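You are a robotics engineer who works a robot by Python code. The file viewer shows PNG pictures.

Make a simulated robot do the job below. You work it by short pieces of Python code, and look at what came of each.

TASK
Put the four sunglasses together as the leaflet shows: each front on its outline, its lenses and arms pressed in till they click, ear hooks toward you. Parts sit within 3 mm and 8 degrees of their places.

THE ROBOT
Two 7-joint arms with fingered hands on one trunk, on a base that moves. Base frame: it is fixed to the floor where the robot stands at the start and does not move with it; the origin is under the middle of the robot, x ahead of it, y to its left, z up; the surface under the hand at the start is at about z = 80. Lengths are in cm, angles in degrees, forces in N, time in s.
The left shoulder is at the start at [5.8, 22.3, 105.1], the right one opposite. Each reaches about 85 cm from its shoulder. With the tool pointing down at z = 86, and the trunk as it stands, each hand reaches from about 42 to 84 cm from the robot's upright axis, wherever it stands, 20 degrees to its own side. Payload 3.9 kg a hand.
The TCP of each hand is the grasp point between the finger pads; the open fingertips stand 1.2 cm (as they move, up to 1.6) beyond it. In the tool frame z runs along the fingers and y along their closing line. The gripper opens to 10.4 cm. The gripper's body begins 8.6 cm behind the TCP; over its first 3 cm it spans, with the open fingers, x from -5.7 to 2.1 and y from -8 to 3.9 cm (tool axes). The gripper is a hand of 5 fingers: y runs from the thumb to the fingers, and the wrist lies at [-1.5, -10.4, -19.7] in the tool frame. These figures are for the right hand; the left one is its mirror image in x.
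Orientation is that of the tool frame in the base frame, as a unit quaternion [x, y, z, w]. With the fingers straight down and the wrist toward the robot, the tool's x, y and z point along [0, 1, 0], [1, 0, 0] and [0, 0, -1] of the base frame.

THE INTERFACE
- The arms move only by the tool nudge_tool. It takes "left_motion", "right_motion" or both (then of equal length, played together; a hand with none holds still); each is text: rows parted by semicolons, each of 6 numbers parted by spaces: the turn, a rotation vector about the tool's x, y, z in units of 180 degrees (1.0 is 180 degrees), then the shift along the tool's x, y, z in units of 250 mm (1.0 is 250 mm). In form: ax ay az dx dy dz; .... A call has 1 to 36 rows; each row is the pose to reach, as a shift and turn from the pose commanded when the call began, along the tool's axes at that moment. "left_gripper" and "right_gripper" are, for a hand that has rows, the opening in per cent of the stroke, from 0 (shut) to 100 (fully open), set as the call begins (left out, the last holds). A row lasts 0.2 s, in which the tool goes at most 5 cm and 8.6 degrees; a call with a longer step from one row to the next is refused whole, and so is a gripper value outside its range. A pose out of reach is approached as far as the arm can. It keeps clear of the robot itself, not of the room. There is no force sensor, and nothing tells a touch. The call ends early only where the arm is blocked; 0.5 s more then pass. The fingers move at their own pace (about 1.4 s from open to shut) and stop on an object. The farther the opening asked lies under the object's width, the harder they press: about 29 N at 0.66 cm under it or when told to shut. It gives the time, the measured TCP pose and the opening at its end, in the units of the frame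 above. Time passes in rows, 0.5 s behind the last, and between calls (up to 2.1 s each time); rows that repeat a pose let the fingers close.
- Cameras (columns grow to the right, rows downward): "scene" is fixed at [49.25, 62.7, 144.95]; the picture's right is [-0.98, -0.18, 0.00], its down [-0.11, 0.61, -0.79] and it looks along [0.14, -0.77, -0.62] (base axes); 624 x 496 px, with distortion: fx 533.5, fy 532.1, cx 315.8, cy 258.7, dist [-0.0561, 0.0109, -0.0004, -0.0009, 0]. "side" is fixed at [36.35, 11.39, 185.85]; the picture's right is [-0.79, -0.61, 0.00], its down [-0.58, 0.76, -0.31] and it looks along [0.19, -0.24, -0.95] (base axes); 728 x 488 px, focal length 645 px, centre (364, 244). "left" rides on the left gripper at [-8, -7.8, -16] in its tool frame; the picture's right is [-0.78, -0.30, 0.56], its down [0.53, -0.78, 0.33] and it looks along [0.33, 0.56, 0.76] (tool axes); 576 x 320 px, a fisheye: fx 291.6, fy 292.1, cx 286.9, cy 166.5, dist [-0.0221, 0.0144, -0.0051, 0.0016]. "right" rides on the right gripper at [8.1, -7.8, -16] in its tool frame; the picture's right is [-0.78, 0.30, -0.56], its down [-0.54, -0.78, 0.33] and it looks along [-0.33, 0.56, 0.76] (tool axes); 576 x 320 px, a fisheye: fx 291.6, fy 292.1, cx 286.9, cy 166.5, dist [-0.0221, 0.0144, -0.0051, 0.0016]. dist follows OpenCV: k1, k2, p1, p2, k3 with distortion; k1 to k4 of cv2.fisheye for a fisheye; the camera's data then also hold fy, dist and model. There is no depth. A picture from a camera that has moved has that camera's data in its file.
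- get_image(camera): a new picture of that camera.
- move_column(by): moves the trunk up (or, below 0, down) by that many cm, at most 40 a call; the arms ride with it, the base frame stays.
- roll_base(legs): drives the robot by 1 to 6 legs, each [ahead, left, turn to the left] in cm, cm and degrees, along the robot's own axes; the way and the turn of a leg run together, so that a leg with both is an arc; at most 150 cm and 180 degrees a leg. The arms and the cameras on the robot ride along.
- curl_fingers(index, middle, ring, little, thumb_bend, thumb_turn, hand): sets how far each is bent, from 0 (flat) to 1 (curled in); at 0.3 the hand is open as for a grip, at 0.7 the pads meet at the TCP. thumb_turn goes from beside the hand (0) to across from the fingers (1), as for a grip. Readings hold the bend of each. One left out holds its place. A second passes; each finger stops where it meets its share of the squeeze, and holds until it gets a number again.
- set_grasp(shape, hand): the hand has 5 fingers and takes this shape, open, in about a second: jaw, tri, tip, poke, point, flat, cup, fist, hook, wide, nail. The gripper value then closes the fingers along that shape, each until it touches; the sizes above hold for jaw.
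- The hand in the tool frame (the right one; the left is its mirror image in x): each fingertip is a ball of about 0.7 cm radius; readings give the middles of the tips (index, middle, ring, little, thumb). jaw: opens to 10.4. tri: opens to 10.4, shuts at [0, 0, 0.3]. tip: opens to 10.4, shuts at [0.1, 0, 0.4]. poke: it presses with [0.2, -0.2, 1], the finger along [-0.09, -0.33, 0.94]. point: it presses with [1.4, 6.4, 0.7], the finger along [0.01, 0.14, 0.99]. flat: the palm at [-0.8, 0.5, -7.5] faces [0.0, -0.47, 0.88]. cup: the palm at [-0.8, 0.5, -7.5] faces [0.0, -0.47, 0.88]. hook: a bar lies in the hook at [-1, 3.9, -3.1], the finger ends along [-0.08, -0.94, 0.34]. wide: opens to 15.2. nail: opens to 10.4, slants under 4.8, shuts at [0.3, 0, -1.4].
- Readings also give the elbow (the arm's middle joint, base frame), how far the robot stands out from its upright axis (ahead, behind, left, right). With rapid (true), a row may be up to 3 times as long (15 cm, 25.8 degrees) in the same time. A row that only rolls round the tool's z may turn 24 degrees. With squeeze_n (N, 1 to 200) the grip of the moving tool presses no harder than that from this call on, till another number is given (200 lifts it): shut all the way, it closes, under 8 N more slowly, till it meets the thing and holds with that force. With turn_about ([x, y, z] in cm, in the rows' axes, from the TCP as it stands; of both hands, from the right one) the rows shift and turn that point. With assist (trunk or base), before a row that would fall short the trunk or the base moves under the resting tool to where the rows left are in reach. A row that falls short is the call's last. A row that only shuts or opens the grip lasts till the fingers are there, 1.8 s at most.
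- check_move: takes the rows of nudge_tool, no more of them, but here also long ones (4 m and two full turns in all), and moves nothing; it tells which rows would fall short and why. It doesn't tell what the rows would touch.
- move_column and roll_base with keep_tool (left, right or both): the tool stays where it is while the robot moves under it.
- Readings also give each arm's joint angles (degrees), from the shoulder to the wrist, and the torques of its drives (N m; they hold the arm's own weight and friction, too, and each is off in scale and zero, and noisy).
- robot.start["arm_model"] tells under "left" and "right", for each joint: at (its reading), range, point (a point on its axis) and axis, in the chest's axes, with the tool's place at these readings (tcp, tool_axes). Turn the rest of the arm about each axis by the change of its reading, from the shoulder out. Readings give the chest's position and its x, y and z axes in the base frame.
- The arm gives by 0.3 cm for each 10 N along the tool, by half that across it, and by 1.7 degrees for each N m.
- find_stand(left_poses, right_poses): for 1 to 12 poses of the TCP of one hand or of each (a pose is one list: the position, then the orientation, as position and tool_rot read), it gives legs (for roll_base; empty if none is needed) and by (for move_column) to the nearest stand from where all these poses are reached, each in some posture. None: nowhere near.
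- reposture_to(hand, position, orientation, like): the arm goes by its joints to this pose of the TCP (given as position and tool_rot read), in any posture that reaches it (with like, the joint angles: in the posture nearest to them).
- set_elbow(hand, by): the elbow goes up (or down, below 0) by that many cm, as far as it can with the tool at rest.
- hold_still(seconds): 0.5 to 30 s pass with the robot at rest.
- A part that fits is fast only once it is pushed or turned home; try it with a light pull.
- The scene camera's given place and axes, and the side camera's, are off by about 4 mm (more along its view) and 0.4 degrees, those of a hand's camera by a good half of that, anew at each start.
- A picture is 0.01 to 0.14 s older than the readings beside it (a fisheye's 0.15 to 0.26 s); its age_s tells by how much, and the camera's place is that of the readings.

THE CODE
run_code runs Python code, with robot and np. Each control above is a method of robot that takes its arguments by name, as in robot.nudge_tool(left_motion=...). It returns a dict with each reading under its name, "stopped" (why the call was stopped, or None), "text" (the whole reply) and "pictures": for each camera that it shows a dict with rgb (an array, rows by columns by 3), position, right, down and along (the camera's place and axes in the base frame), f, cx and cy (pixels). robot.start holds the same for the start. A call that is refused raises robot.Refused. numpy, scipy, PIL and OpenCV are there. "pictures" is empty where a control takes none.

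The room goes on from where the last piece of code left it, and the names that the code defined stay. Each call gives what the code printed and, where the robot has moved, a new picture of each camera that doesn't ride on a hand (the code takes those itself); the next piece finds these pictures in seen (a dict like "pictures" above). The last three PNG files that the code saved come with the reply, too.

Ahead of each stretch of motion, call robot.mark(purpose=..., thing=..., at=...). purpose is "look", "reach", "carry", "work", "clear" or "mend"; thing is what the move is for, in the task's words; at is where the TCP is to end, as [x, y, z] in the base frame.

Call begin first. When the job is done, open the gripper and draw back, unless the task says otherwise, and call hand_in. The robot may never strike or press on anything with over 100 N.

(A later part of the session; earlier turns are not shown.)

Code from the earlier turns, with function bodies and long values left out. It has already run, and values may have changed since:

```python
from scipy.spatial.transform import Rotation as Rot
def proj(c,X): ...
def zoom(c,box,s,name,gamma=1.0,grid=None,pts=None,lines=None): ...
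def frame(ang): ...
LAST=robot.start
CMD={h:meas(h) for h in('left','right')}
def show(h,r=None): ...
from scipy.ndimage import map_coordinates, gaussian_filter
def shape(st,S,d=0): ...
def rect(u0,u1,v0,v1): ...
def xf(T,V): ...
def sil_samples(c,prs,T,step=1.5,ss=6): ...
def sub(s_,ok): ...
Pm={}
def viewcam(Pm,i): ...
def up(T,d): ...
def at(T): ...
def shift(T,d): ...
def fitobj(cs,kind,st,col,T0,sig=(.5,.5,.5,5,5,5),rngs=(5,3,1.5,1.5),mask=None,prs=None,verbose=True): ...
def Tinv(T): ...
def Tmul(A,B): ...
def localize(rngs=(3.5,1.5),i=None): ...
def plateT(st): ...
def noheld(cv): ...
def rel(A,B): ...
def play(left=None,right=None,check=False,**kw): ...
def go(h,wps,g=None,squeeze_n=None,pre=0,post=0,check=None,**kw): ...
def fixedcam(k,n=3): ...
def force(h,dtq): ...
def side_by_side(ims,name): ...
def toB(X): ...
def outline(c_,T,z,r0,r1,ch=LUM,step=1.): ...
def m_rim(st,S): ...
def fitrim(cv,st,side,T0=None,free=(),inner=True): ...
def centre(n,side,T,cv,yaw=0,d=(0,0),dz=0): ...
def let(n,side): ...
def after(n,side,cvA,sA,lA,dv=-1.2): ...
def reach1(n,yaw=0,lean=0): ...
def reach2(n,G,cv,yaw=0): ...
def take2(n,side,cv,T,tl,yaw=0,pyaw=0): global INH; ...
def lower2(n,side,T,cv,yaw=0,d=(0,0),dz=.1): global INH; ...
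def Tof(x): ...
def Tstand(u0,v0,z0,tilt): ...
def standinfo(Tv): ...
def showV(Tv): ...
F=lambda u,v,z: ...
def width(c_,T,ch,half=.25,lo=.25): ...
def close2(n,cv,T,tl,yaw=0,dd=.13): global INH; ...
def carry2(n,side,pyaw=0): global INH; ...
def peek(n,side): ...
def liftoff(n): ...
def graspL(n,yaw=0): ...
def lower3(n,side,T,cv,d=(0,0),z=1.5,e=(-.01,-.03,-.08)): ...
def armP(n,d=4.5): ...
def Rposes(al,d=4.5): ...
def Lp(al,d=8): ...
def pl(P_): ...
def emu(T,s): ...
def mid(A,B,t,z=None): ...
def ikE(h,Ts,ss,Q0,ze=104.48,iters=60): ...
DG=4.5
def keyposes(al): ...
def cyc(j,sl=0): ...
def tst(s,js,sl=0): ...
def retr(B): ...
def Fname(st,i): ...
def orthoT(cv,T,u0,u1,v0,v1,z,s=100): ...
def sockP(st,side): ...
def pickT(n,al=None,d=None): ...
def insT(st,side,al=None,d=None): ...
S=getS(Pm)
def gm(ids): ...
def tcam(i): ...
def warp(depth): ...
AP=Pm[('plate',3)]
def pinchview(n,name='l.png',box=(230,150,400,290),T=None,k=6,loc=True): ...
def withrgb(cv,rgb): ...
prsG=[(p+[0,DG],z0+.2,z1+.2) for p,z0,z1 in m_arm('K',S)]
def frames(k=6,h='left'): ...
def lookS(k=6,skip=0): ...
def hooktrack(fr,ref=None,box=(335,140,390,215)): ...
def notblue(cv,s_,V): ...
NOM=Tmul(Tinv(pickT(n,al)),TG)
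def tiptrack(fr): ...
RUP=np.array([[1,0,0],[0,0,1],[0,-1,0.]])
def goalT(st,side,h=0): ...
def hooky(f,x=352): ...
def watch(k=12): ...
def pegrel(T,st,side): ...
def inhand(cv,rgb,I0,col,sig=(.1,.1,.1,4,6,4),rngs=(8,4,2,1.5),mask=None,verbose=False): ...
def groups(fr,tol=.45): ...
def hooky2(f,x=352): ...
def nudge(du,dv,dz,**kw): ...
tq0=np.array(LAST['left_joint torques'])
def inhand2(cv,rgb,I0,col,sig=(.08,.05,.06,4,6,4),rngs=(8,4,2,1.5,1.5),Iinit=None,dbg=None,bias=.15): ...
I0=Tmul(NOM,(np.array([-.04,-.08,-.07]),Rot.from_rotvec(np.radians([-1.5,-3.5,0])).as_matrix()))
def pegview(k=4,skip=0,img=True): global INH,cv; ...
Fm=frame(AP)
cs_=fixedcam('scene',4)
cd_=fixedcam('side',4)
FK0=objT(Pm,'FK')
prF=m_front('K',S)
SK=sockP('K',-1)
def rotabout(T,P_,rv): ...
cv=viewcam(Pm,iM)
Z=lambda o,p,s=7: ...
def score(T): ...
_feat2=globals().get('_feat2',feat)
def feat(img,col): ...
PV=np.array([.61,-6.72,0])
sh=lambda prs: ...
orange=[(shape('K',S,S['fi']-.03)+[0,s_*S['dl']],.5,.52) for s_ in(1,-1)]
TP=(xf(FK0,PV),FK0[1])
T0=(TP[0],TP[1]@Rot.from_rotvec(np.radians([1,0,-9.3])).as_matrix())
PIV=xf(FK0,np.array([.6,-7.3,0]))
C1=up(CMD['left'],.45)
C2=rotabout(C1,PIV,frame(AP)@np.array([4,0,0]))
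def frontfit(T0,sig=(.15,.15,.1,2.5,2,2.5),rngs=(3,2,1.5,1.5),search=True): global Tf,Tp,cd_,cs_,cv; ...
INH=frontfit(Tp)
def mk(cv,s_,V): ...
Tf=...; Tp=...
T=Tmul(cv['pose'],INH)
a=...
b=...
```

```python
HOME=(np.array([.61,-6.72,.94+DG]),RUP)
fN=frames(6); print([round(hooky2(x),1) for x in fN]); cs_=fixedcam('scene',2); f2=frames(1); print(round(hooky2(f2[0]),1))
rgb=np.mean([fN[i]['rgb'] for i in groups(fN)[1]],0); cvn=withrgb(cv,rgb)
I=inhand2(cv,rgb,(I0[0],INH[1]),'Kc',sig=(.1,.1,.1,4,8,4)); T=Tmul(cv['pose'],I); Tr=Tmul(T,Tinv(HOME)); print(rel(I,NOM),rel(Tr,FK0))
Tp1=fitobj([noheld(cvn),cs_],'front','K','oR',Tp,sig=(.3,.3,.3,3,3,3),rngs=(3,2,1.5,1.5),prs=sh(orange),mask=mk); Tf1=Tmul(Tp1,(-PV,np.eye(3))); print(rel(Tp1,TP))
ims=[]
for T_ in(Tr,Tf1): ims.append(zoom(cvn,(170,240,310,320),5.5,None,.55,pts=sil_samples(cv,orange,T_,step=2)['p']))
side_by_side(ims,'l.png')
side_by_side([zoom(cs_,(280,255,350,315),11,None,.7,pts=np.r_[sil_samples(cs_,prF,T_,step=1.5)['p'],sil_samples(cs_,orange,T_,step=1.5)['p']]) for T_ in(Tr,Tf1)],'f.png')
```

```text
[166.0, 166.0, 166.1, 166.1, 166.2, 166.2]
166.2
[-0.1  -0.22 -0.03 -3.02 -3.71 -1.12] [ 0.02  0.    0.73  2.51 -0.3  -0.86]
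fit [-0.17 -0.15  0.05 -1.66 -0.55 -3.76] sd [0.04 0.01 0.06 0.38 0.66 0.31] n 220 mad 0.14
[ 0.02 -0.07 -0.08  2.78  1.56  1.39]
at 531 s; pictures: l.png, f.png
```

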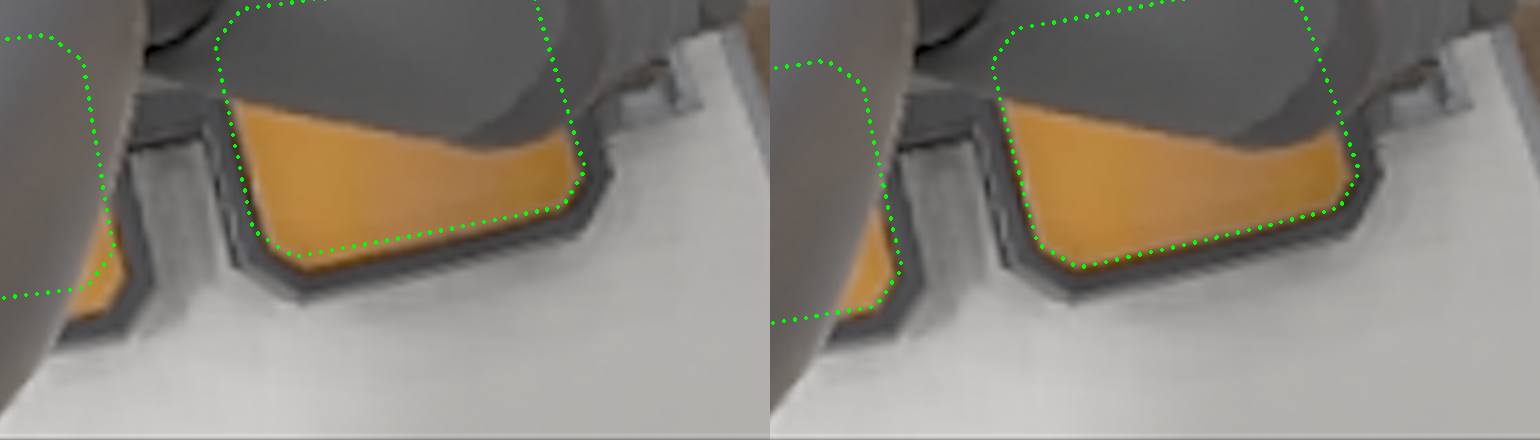

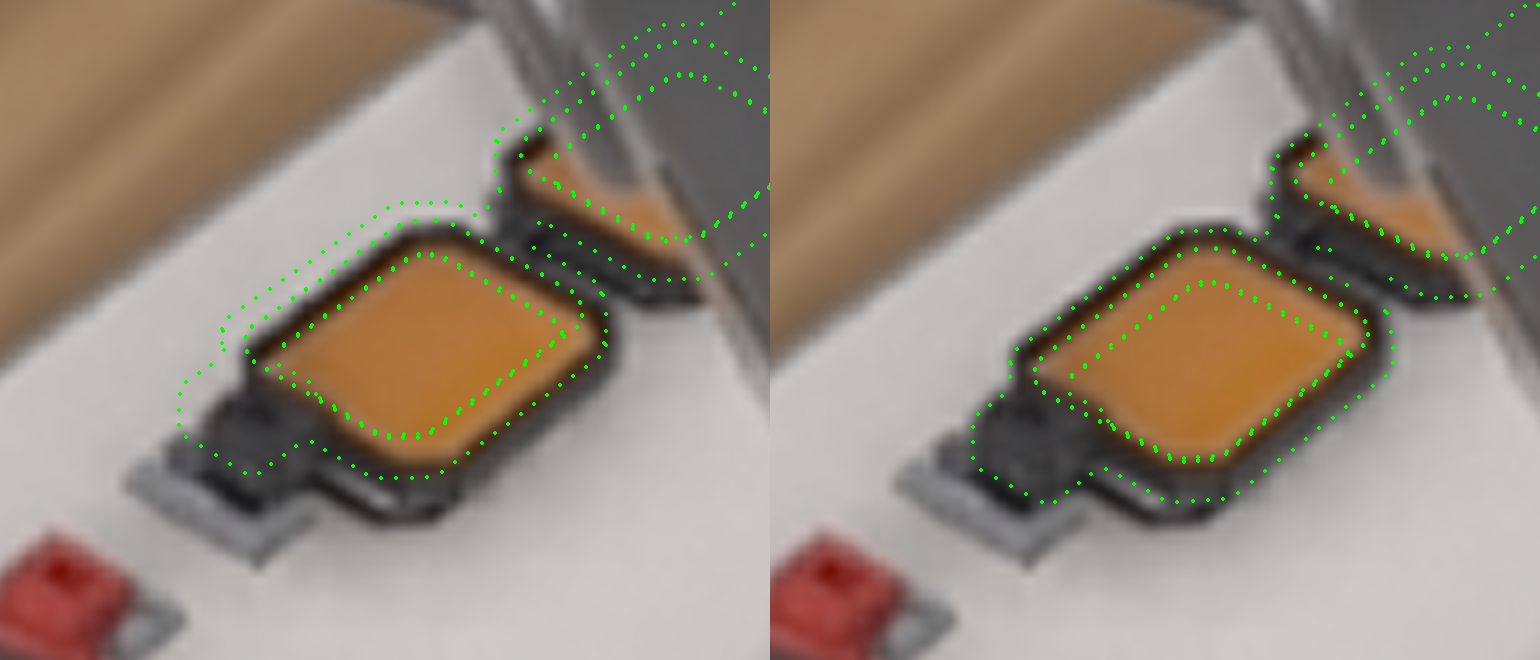

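```python
INH=I
C1=rotabout(CMD['left'],SK,[0,0,-1.5]); C2=rotabout(C1,PIV,frame(AP)@np.array([-3.6,0,0])); C2=up(C2,-.05)
go('left',[C1,C2],vmax=.2,wmax=1.0,acc=.15,rnd=.1,post=2,squeeze_n=10)
def frontfit(T0,sig=(.15,.15,.1,2.5,2,2.5),rngs=(3,2,1.5,1.5)):
    global cs_,cd_,cv,Tp,Tf
    c,fr=lookS(3,1); cs_=fixedcam('scene',2); fr+=frames(1); hy,g=groups(fr); print(np.round(hy,1)); c['held']=[(prsG,INH)]; c['skip']=['FK']; cv=localize(); cv=withrgb(cv,np.mean([fr[i]['rgb'] for i in g],0))
    Tp=fitobj([cs_,noheld(cv)],'front','K','oR',T0,sig=sig,rngs=rngs,prs=sh(orange),mask=mk); Tf=Tmul(Tp,(-PV,np.eye(3)))
    print('right end',rel(Tp,TP),'left end',np.round(FK0[1].T@(xf(Tf,np.array([.6,7,0]))-FK0[0]),2))
    zoom(cs_,(280,255,350,315),11,'f.png',.7,pts=np.r_[sil_samples(cs_,prF,Tf,step=2)['p']])
    I=inhand2(cv,cv['rgb'],(I0[0],INH[1]),'Kc',sig=(.05,.1,.05,4,8,4),rngs=(12,8,4,2,1.5)); T=Tmul(cv['pose'],I)
    print('inh',rel(I,NOM),'arm vs front',rel(T,Tmul(Tf,HOME)),'F',force('left',np.array(LAST['left_joint torques'])-tq0))
    zoom(cv,(150,135,390,320),6,'l.png',.55,pts=np.r_[sil_samples(cv,prF,Tf,step=3)['p'],sil_samples(cv,prsG,T,step=3)['p']]); return I
I0=Tmul(NOM,(np.array([.0,-.03,-.09]),Rot.from_rotvec(np.radians([-1.5,-3.5,0])).as_matrix()))
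INH=frontfit(TP)
```

```text
left t 534.8 pos [ 57.09 -15.06  87.76] meas-cmd [-0.25 -0.18  0.21] [-0.13 -0.11 -0.12] w 0.47 q [125.4, 111.5, -117.5, 113.3, 110.1, -36.9, 28.0]
[166.  165.7 165.7 162.8]
n 790 mad 0.401 step 0.002
view 145 [ 0.   -0.01 -0.09  0.04  0.01 -0.02] true-cmd [-0.12 -0.19  0.11 -0.06 -0.13 -0.1 ]
fit [ 0.   -0.08 -0.05 -2.05 -2.54 -0.82] sd [0.04 0.03 0.08 0.52 1.45 0.35] n 119 mad 0.13
right end [ 0.   -0.08 -0.05 -2.05 -2.54 -0.82] left end [ 0.81  6.91 -0.54]
inh [ 0.02 -0.1  -0.14 -0.    1.82 -0.05] arm vs front [ 0.28 -0.34 -0.21  3.92  7.21  3.23] F [-2.3 -1.5  4.9]
at 539 s; pictures: scene, side, f.png, l.png
```

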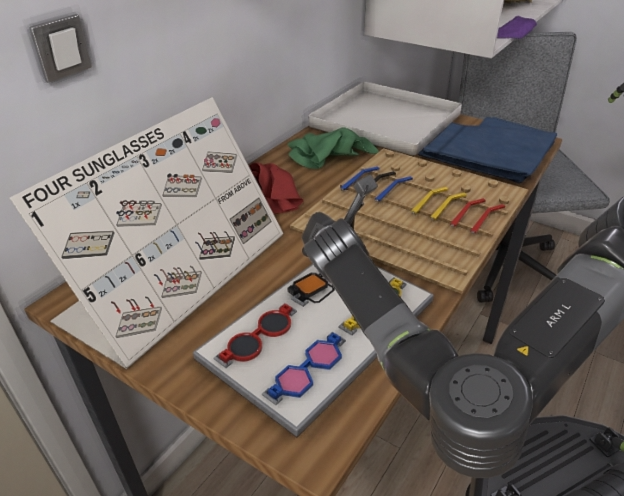

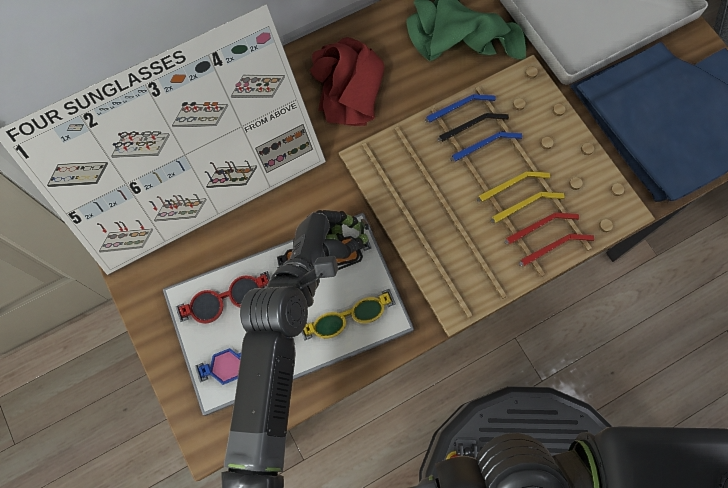

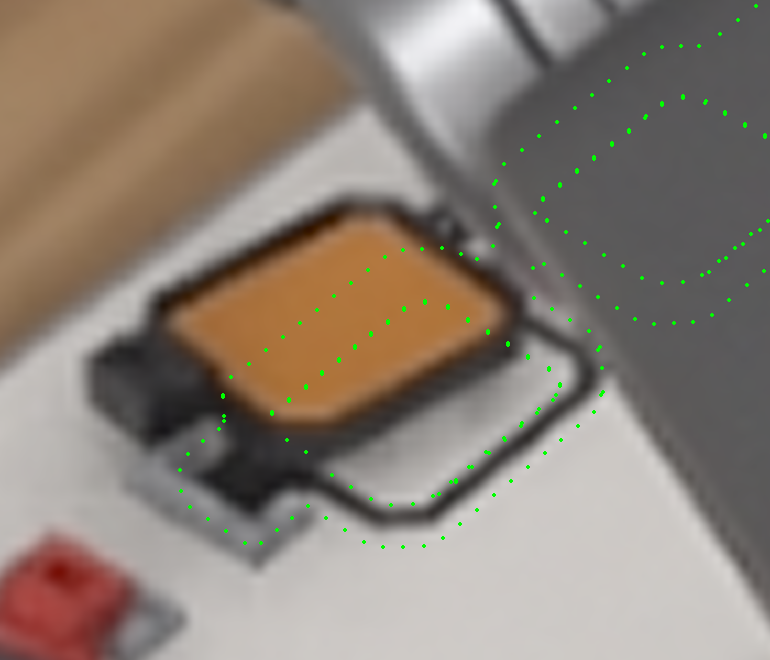

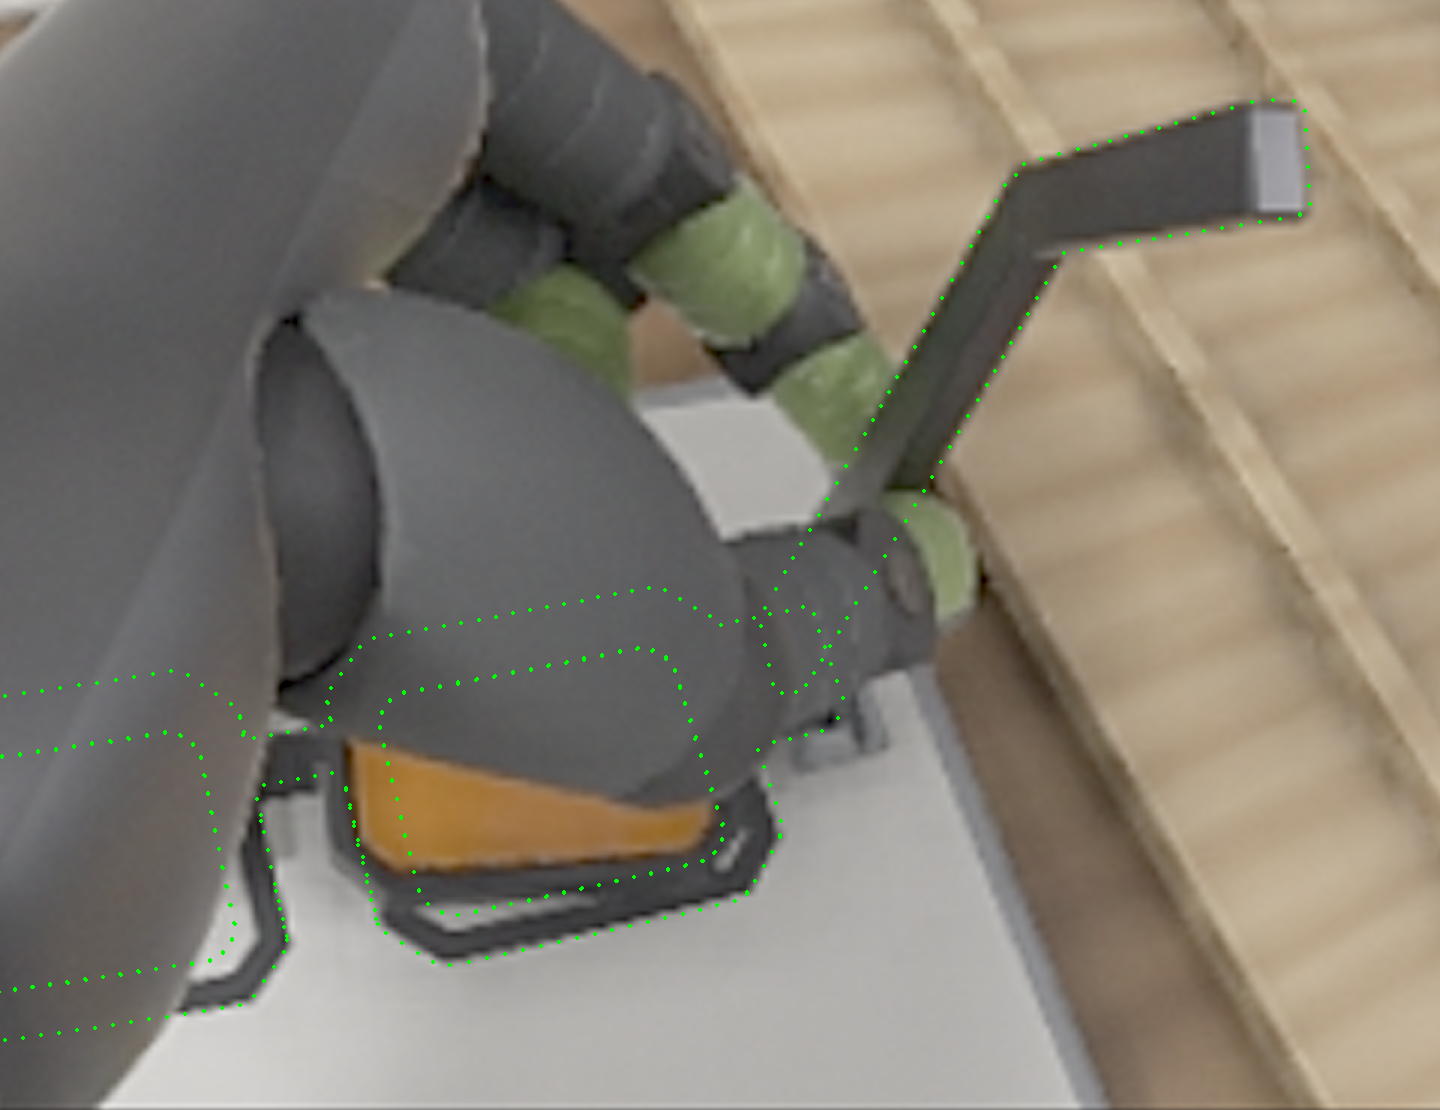

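```python
cd_=fixedcam('side',3); cs_=fixedcam('scene',3); fN=frames(2); cvn=withrgb(cv,np.mean([x['rgb'] for x in fN],0)); print([round(hooky2(x),1) for x in fN])
def mk(cv,s_,V):
    p=s_['p']
    if cv['name']=='scene': return p[:,0]>322+(p[:,1]-265)*.6
    if cv['name']=='side': return ~((p[:,0]<291)|((p[:,1]>256)&(p[:,0]>345)))
    return (p[:,1]<261+(p[:,0]-210)*.2)|((p[:,0]<196)&(p[:,0]<192-(p[:,1]-278)*.42))
Tp=fitobj([cs_,cd_,noheld(cvn)],'front','K','oR',(TP[0],TP[1]@Rot.from_rotvec(np.radians([1,0,-8.5])).as_matrix()),sig=(.1,.1,.05,2,2,2),rngs=(3,2,1.5,1.5),prs=sh(orange),mask=mk); Tf=Tmul(Tp,(-PV,np.eye(3)))
print('right end',rel(Tp,TP),'left end',np.round(FK0[1].T@(xf(Tf,np.array([.6,7,0]))-FK0[0]),2)); print(rel(Tmul(cv['pose'],INH),Tmul(Tf,HOME)))
a=zoom(cs_,(280,255,350,315),11,None,.7,pts=sil_samples(cs_,prF,Tf,step=1.5)['p']); b=zoom(cd_,(265,235,325,295),11,None,.7,pts=sil_samples(cd_,prF,Tf,step=2)['p'])
side_by_side([a,b],'f.png')
# bracket model check on stored views
def bracket(h): return [(rect(-.65,1.85,7.5,7.9),0,h),(rect(-.65,-.3,6.65,7.5),0,h),(rect(1.5,1.85,6.65,7.5),0,h)]
ims=[]
for i,stt in((130,'R'),(130,'B'),(133,'B'),(65,'B')):
    c_=viewcam(Pm,i); T=plateT(stt); u=proj(c_,xf(T,np.array([[.6,7.3,.2]])))[0]; box=(u[0]-22,u[1]-22,u[0]+22,u[1]+22)
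    ims.append(zoom(c_,box,9,None,.8,pts=np.r_[sil_samples(c_,bracket(.4),T,step=1.5)['p']]))
side_by_side(ims,'r.png')
```

```text
[163.0, 163.0]
fit [-0.1   0.06 -0.05  0.23  2.4   2.36] sd [0.03 0.02 0.05 0.3  0.63 0.32] n 208 mad 0.21
right end [-0.09  0.08 -0.05  1.41  2.35 -6.12] left end [1.97 7.   0.25]
[-0.11 -0.36 -0.02  0.78  1.84 -1.79]
at 545 s; pictures: f.png, r.png
```

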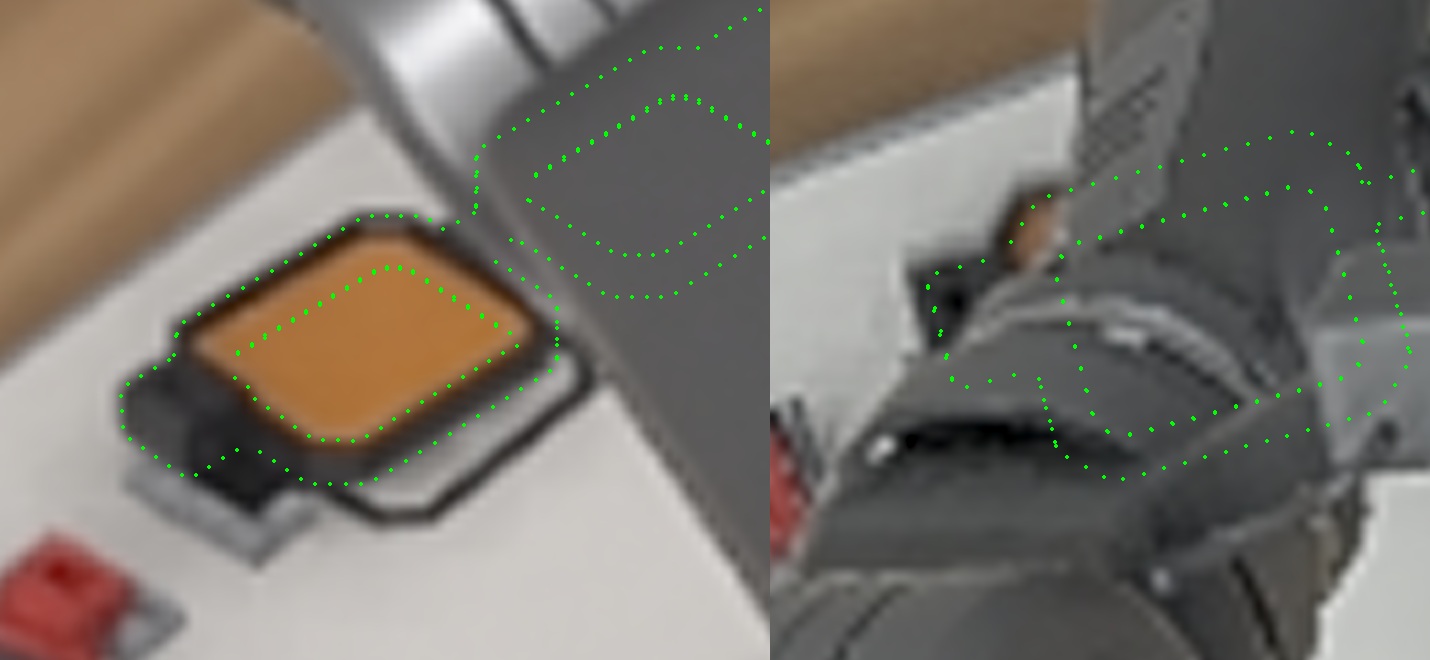

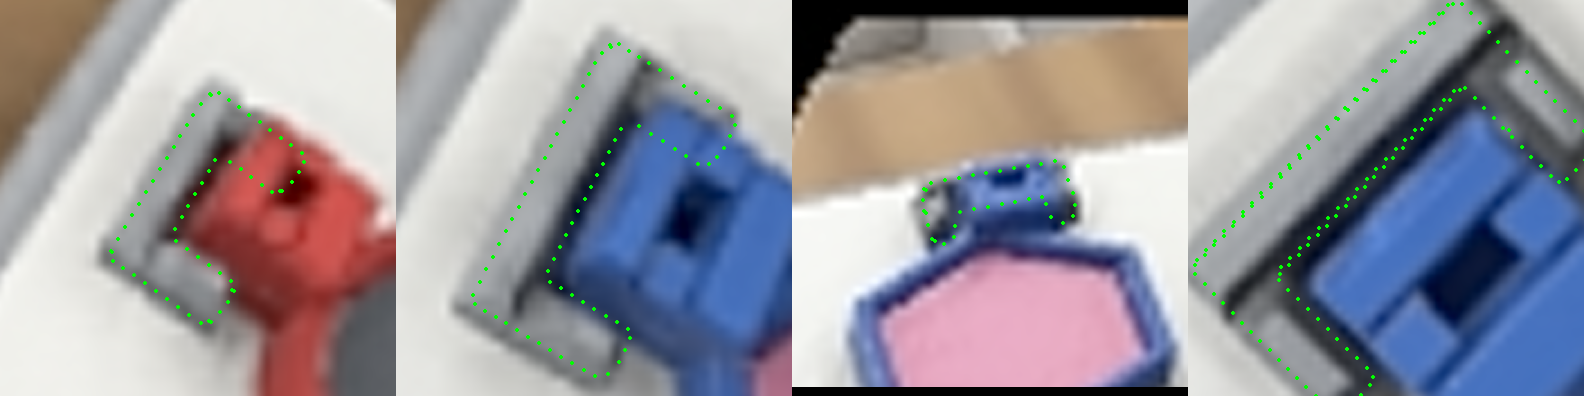

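```python
C0=CMD['left']
r=play(left=[shift(C0,Fm@np.array([0,.16*min(1,k/3),.27*k/7])) for k in range(1,8)]); show('left')
def mk(cv,s_,V):
    p=s_['p']
    if cv['name']=='scene': return p[:,0]>323+(p[:,1]-265)*.6
    return (p[:,1]<261+(p[:,0]-210)*.2)|((p[:,0]<196)&(p[:,0]<192-(p[:,1]-278)*.42))
INH=frontfit(TP)
```

```text
left t 548.6 pos [ 57.31 -14.86  87.8 ] meas-cmd [-0.11 -0.12 -0.02] [ 0.09  0.01 -0.11] w 0.43 q [125.4, 111.5, -117.0, 113.0, 110.2, -37.5, 27.9]
[162.2 162.1 162.1 162.1]
n 774 mad 0.365 step 0.003
view 146 [ 0.05 -0.03 -0.07  0.01 -0.02  0.  ] true-cmd [ 0.   -0.15 -0.09  0.1  -0.   -0.06]
fit [-0.17  0.12 -0.13 -0.32 -3.82 -1.08] sd [0.04 0.03 0.08 0.54 1.19 0.39] n 127 mad 0.28
right end [-0.17  0.12 -0.13 -0.32 -3.82 -1.08] left end [ 0.69  7.11 -0.2 ]
inh [-0.02 -0.02 -0.13 -0.26 -1.59  0.85] arm vs front [ 0.64 -0.38  0.06  2.09  3.5   5.44] F [-0.9  0.1  1.4]
at 553 s; pictures: scene, side, f.png, l.png
```

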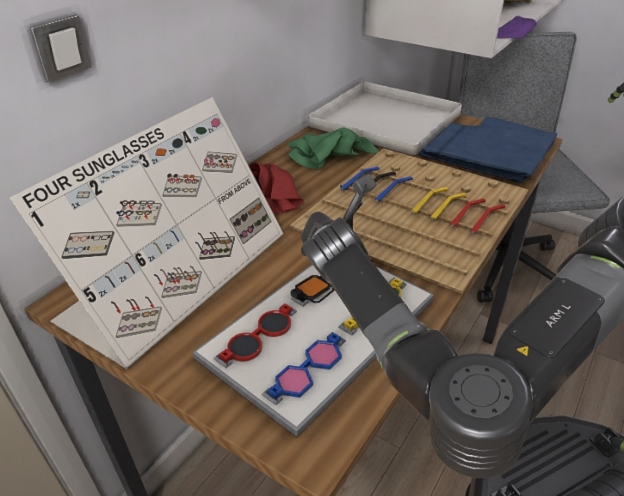

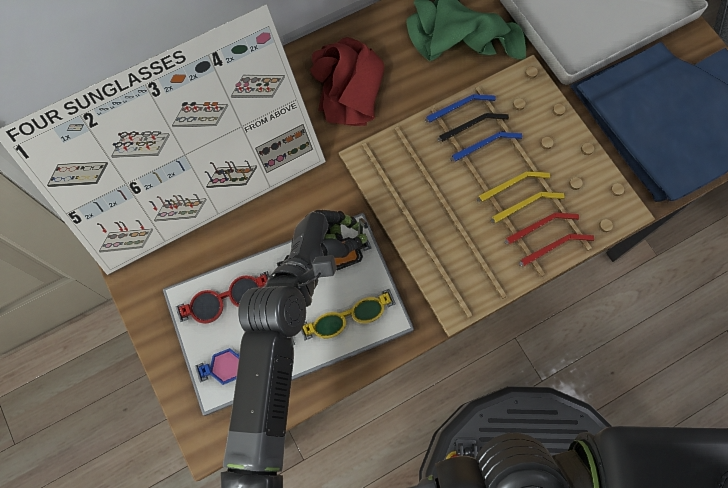

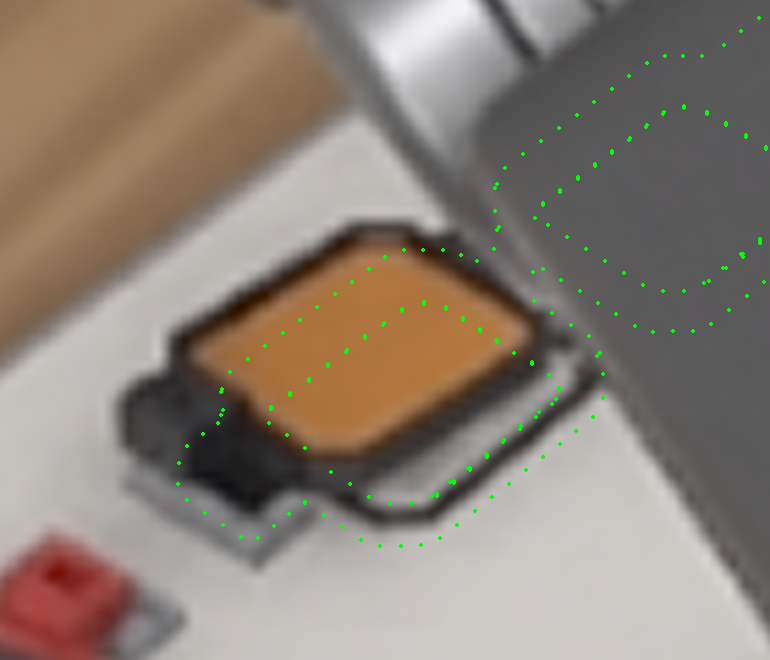

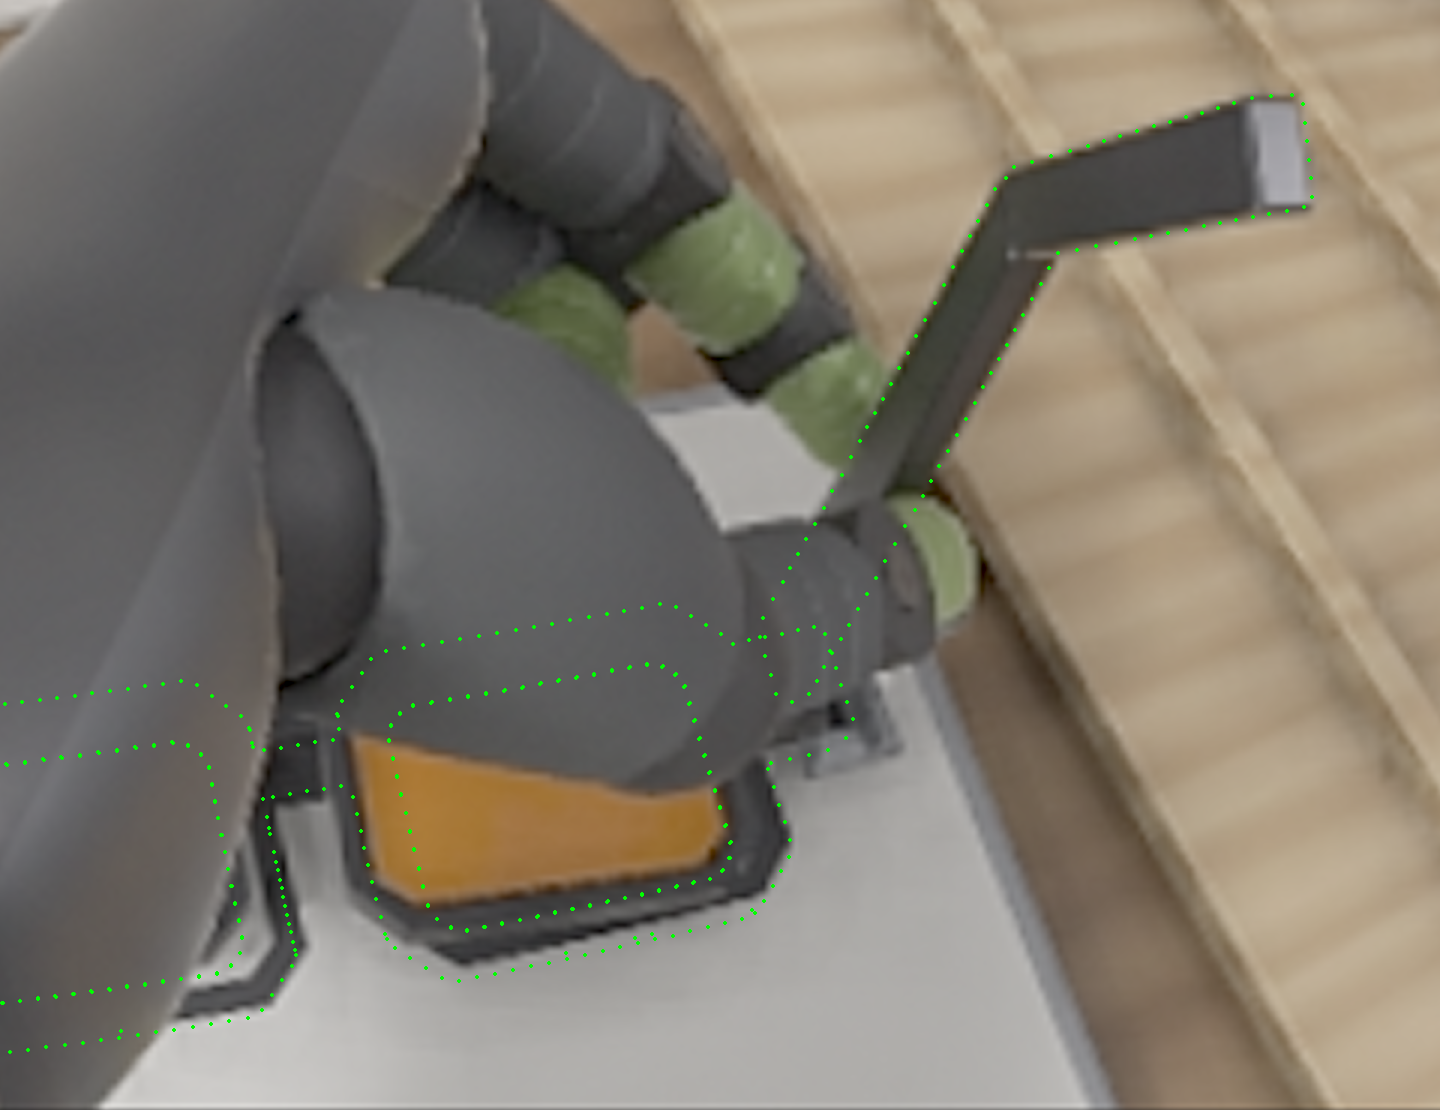

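```python
def fsearch(cams):
    L=[]; Fs=[feat(c_['rgb'],'orange') for c_ in cams]
    for rx in(0,2,4):
        for yw in np.arange(-11,6,1.):
            for dv in(-.2,0,.2):
                T=(TP[0]+TP[1]@np.array([0,dv,0]),TP[1]@Rot.from_rotvec(np.radians([rx,0,yw])).as_matrix()); s=0
                for c_,F in zip(cams,Fs):
                    s_=sil_samples(c_,sh(orange),T,step=1.5); s_=sub(s_,~mk(c_,s_,None)); g=lambda p:map_coordinates(F,[p[:,1],p[:,0]],order=1,mode='nearest'); s+=np.sum(g(s_['p']-1.5*s_['n'])-g(s_['p']+1.5*s_['n']))
                L.append((s,rx,yw,dv,T))
    L.sort(key=lambda t:-t[0]); return L[0][4]
def ffit():
    global Tp,Tf
    cams=[cs_,noheld(cv)]; Tp=fitobj(cams,'front','K','oR',fsearch(cams),sig=(.15,.15,.06,2,1.,2),rngs=(2,1.5,1.5),prs=sh(orange),mask=mk); Tf=Tmul(Tp,(-PV,np.eye(3)))
    print('right end',rel(Tp,TP),'left end',np.round(FK0[1].T@(xf(Tf,np.array([.6,7,0]))-FK0[0]),2),'arm vs front',rel(Tmul(cv['pose'],INH),Tmul(Tf,HOME)))
    a=zoom(cs_,(280,255,350,315),10,None,.7,pts=sil_samples(cs_,prF,Tf,step=2)['p']); b=zoom(cv,(170,230,310,320),6,None,.55,pts=np.r_[sil_samples(cv,prF,Tf,step=3)['p']])
    side_by_side([a,b],'f.png')
def relook():
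    global cs_,cv,INH
    c,fr=lookS(3,1); cs_=fixedcam('scene',2); fr+=frames(1); hy,g=groups(fr); print(np.round(hy,1)); c['held']=[(prsG,INH)]; c['skip']=['FK']; cv=localize(); cv=withrgb(cv,np.mean([fr[i]['rgb'] for i in g],0))
    INH=inhand2(cv,cv['rgb'],(I0[0],INH[1]),'Kc',sig=(.05,.1,.05,4,8,4),rngs=(12,8,4,2,1.5)); print('inh',rel(INH,NOM),'F',force('left',np.array(LAST['left_joint torques'])-tq0)); ffit()
ffit()
```

```text
fit [-0.05  0.17 -0.09 -0.09  2.43  0.99] sd [0.03 0.02 0.05 0.33 0.56 0.33] n 188 mad 0.16
right end [-0.03  0.38 -0.09  2.04  2.41 -4.96] left end [1.76 7.32 0.38] arm vs front [-0.12 -0.37  0.02 -0.08 -0.45 -0.82]
at 553 s; pictures: f.png
```

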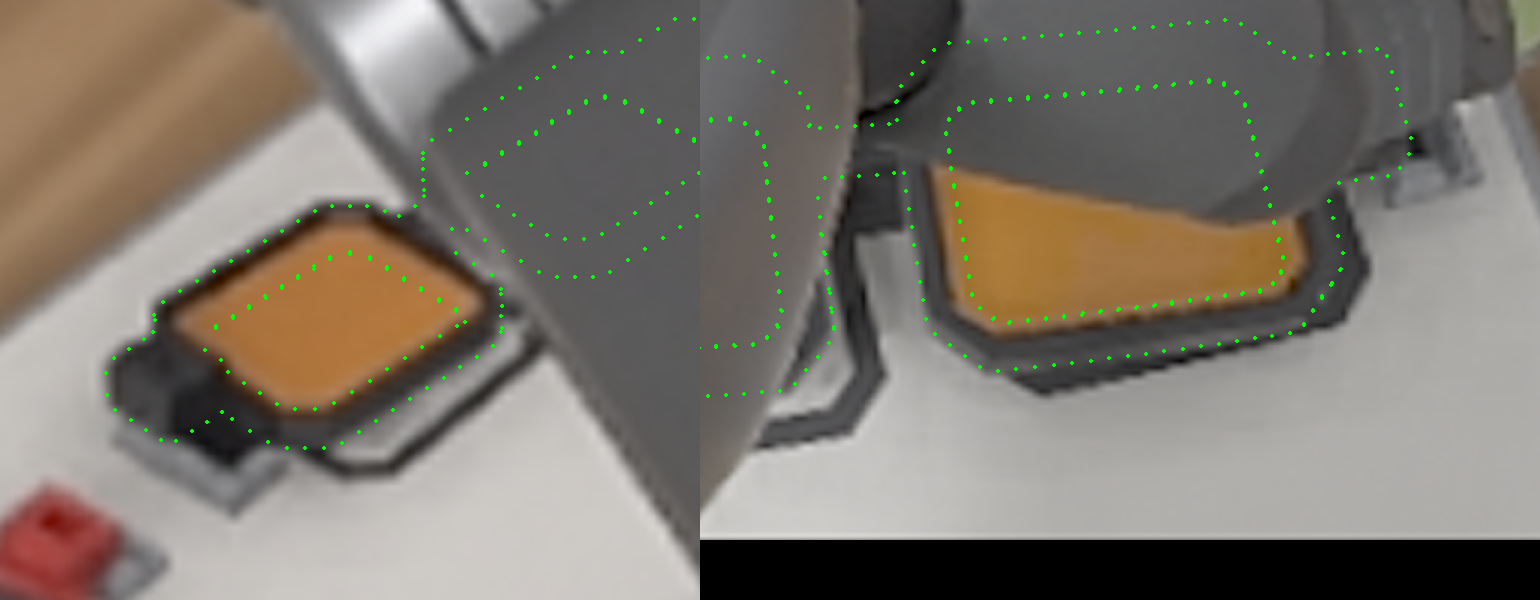

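```python
SKn=xf(Tf,np.array([.61,-6.72,.94]))
C1=shift(rotabout(CMD['left'],SKn,[0,0,4.8]),Fm@np.array([0,-.40,0]))
go('left',[C1],vmax=.2,wmax=.9,acc=.12,post=1)
relook()
```

```text
left t 556.7 pos [ 57.14 -15.07  87.76] meas-cmd [-0.05 -0.01 -0.06] [-0.21 -0.07 -0.32] w 0.43 q [124.5, 112.9, -117.3, 116.9, 100.7, -33.9, 38.7]
[164.5 164.5 164.5 164.5]
n 797 mad 0.385 step 0.004
view 147 [-0.01 -0.03 -0.09  0.02 -0.   -0.04] true-cmd [-0.02 -0.09 -0.07 -0.22 -0.09 -0.32]
inh [-0.   -0.05 -0.12  2.06 -4.67  0.28] F [ 1.  -0.3  0.1]
fit [ 0.07  0.12 -0.08  0.83  2.23  2.95] sd [0.03 0.02 0.05 0.31 0.59 0.27] n 190 mad 0.15
right end [ 0.06  0.33 -0.07  4.79  2.14  5.03] left end [-0.52  7.23  1.1 ] arm vs front [-0.26 -0.42  0.01 -0.86  1.91 -1.41]
at 561 s; pictures: scene, side, f.png
```

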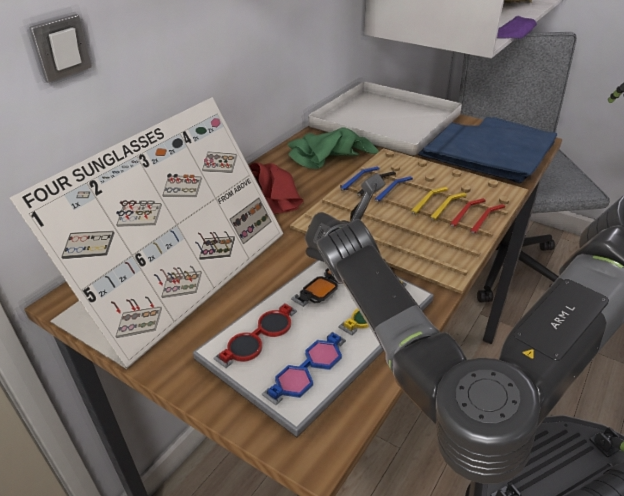

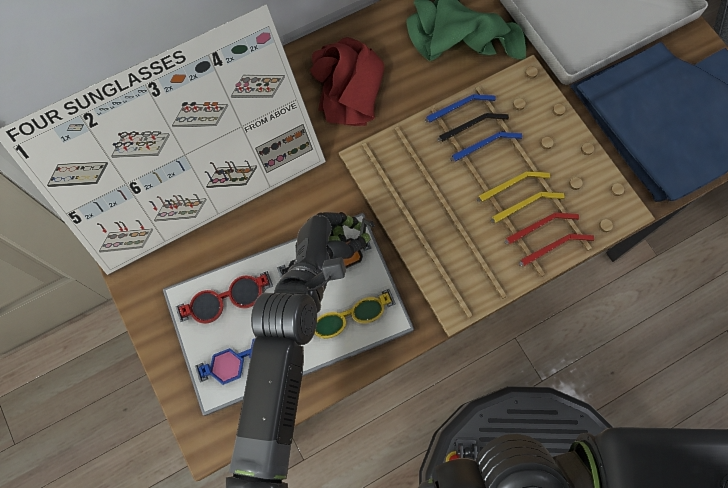

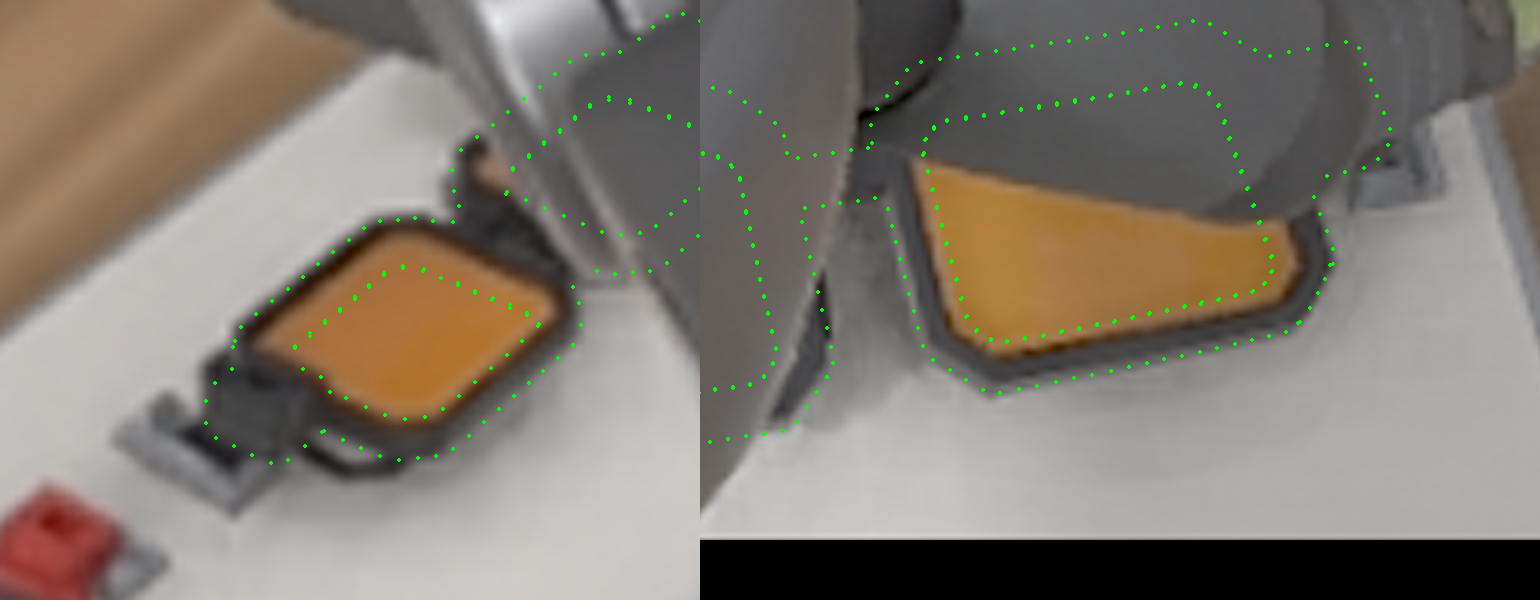

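```python
E=xf(Tf,PV); C1=up(CMD['left'],.3)
C2=shift(rotabout(rotabout(C1,E+[0,0,.3],[0,0,-4.2]),E+[0,0,.3],Fm@np.array([-2.3,0,0])),Fm@np.array([-.03,-.33,0]))
go('left',[C1,C2],vmax=.2,wmax=1.0,acc=.12,rnd=.1,post=1)
def fsearch(cams,zs=(0,.25)):
    L=[]; Fs=[feat(c_['rgb'],'orange') for c_ in cams]
    for rx in(-1,1,3):
        for yw in np.arange(-8,6,1.):
            for z in zs:
                T=(TP[0]+TP[1]@np.array([0,0,z]),TP[1]@Rot.from_rotvec(np.radians([rx,0,yw])).as_matrix()); s=0
                for c_,F in zip(cams,Fs):
                    s_=sil_samples(c_,sh(orange),T,step=1.5); s_=sub(s_,~mk(c_,s_,None)); g=lambda p:map_coordinates(F,[p[:,1],p[:,0]],order=1,mode='nearest'); s+=np.sum(g(s_['p']-1.5*s_['n'])-g(s_['p']+1.5*s_['n']))
                L.append((s,rx,yw,z,T))
    L.sort(key=lambda t:-t[0]); return L[0][4]
def ffit():
    global Tp,Tf
    cams=[cs_,noheld(cv)]; Tp=fitobj(cams,'front','K','oR',fsearch(cams),sig=(.15,.2,.15,2,.5,2),rngs=(3,2,1.5,1.5),prs=sh(orange),mask=mk); Tf=Tmul(Tp,(-PV,np.eye(3)))
    print('right end',rel(Tp,TP),'left end',np.round(FK0[1].T@(xf(Tf,np.array([.6,7,0]))-FK0[0]),2),'arm vs front',rel(Tmul(cv['pose'],INH),Tmul(Tf,HOME)),'arm vs goal',rel(Tmul(cv['pose'],INH),goalT('K',-1)))
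    a=zoom(cs_,(280,255,350,315),10,None,.7,pts=sil_samples(cs_,prF,Tf,step=2)['p']); b=zoom(cv,(170,230,310,320),6,None,.55,pts=np.r_[sil_samples(cv,prF,Tf,step=3)['p']])
    side_by_side([a,b],'f.png')
relook()
```

```text
left t 564.7 pos [ 57.12 -15.2   88.09] meas-cmd [-0.   -0.08 -0.03] [0.08 0.19 0.09] w 0.42 q [127.7, 112.3, -120.0, 113.5, 110.4, -36.0, 28.6]
[164.5 164.5 164.5 164.5]
n 769 mad 0.361 step 0.003
view 148 [-0.03 -0.04 -0.07  0.   -0.   -0.01] true-cmd [ 0.01 -0.18 -0.19  0.01  0.11  0.11]
inh [-0.02 -0.   -0.08  1.5  -3.83  0.4 ] F [-0.8  2.5  0.4]
fit [ 0.17 -0.16 -0.29  0.33  0.86  1.44] sd [0.03 0.02 0.09 0.46 0.42 0.28] n 197 mad 0.2
right end [ 0.17 -0.14 -0.29  3.33  0.82  0.46] left end [0.66 6.83 0.51] arm vs front [-0.21 -0.77  0.23 -2.08  2.04  0.18] arm vs goal [ 0.04 -0.48 -0.28  1.23  1.55  1.05]
at 569 s; pictures: scene, side, f.png
```

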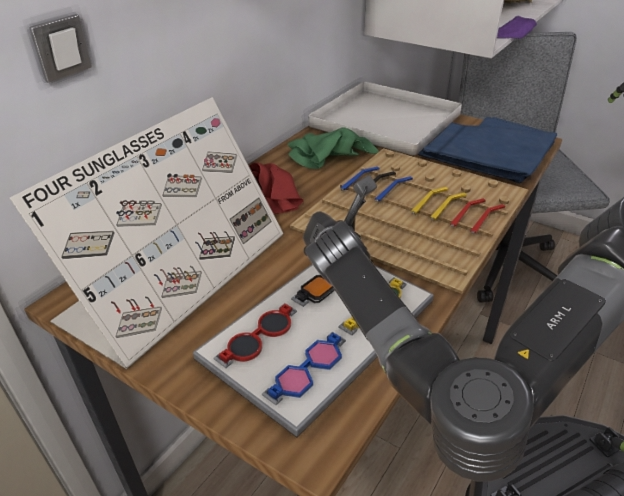

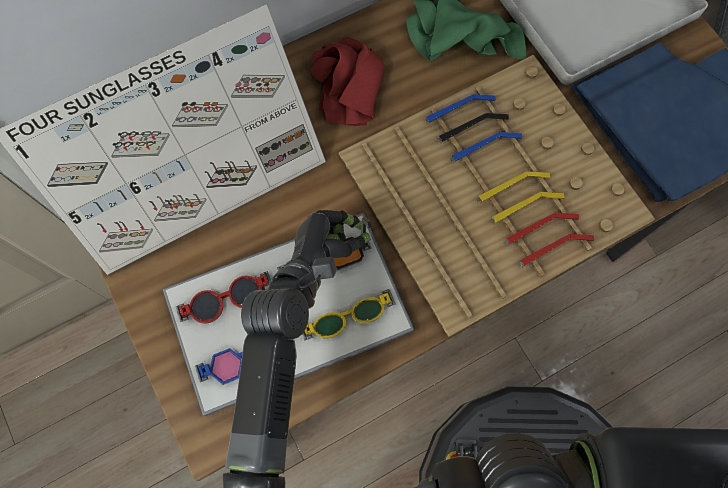

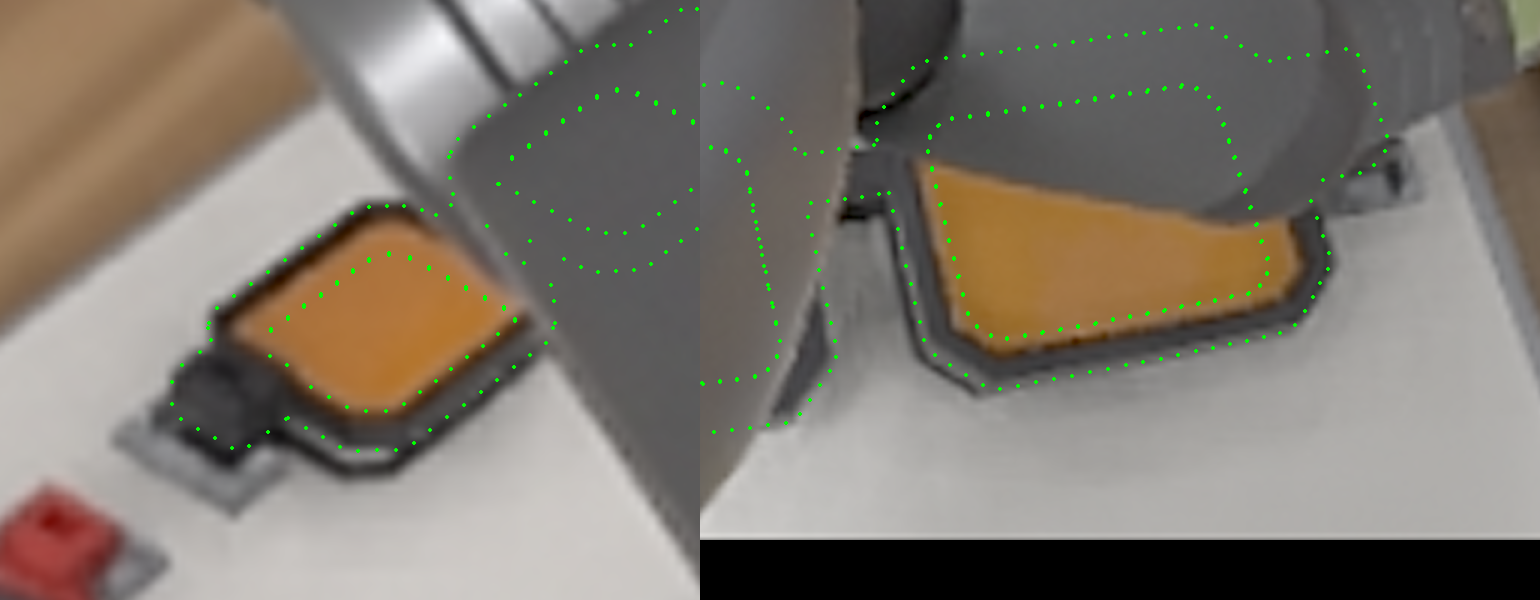

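```python
h=[round(hooky2(x),1) for x in frames(1)]; print(h)
if abs(h[0]-164.5)<1.0:
    E=xf(FK0,PV)+[0,0,.2]; C1=rotabout(CMD['left'],E,Fm@np.array([-3.0,0,0])); C2=up(C1,-.16)
    go('left',[C1,C2],vmax=.25,wmax=1.2,acc=.15,rnd=.05,post=1)
relook()
```

```text
[164.5]
left t 572.9 pos [ 57.34 -15.03  87.92] meas-cmd [ 0.06 -0.18 -0.01] [ 0.11 -0.11  0.14] w 0.42 q [129.8, 113.3, -122.6, 112.0, 115.2, -35.5, 24.1]
[162.4 162.4 162.4 162.4]
n 748 mad 0.359 step 0.002
view 149 [ 0.03 -0.04 -0.06 -0.01  0.02  0.02] true-cmd [ 0.07 -0.2  -0.2   0.09 -0.07  0.12]
inh [-0.01  0.03 -0.12  2.32 -4.5   1.47] F [-1.9  5.4  2. ]
fit [ 0.08  0.04 -0.11 -0.98  0.67  0.98] sd [0.03 0.02 0.12 0.52 0.45 0.3 ] n 157 mad 0.3
right end [0.08 0.04 0.15 0.02 0.67 0.99] left end [0.44 7.04 0.15] arm vs front [-0.03 -0.13 -0.03 -0.73  1.92  1.27] arm vs goal [ 0.12 -0.27  0.01 -0.73  0.93  1.93]
at 577 s; pictures: scene, side, f.png
```

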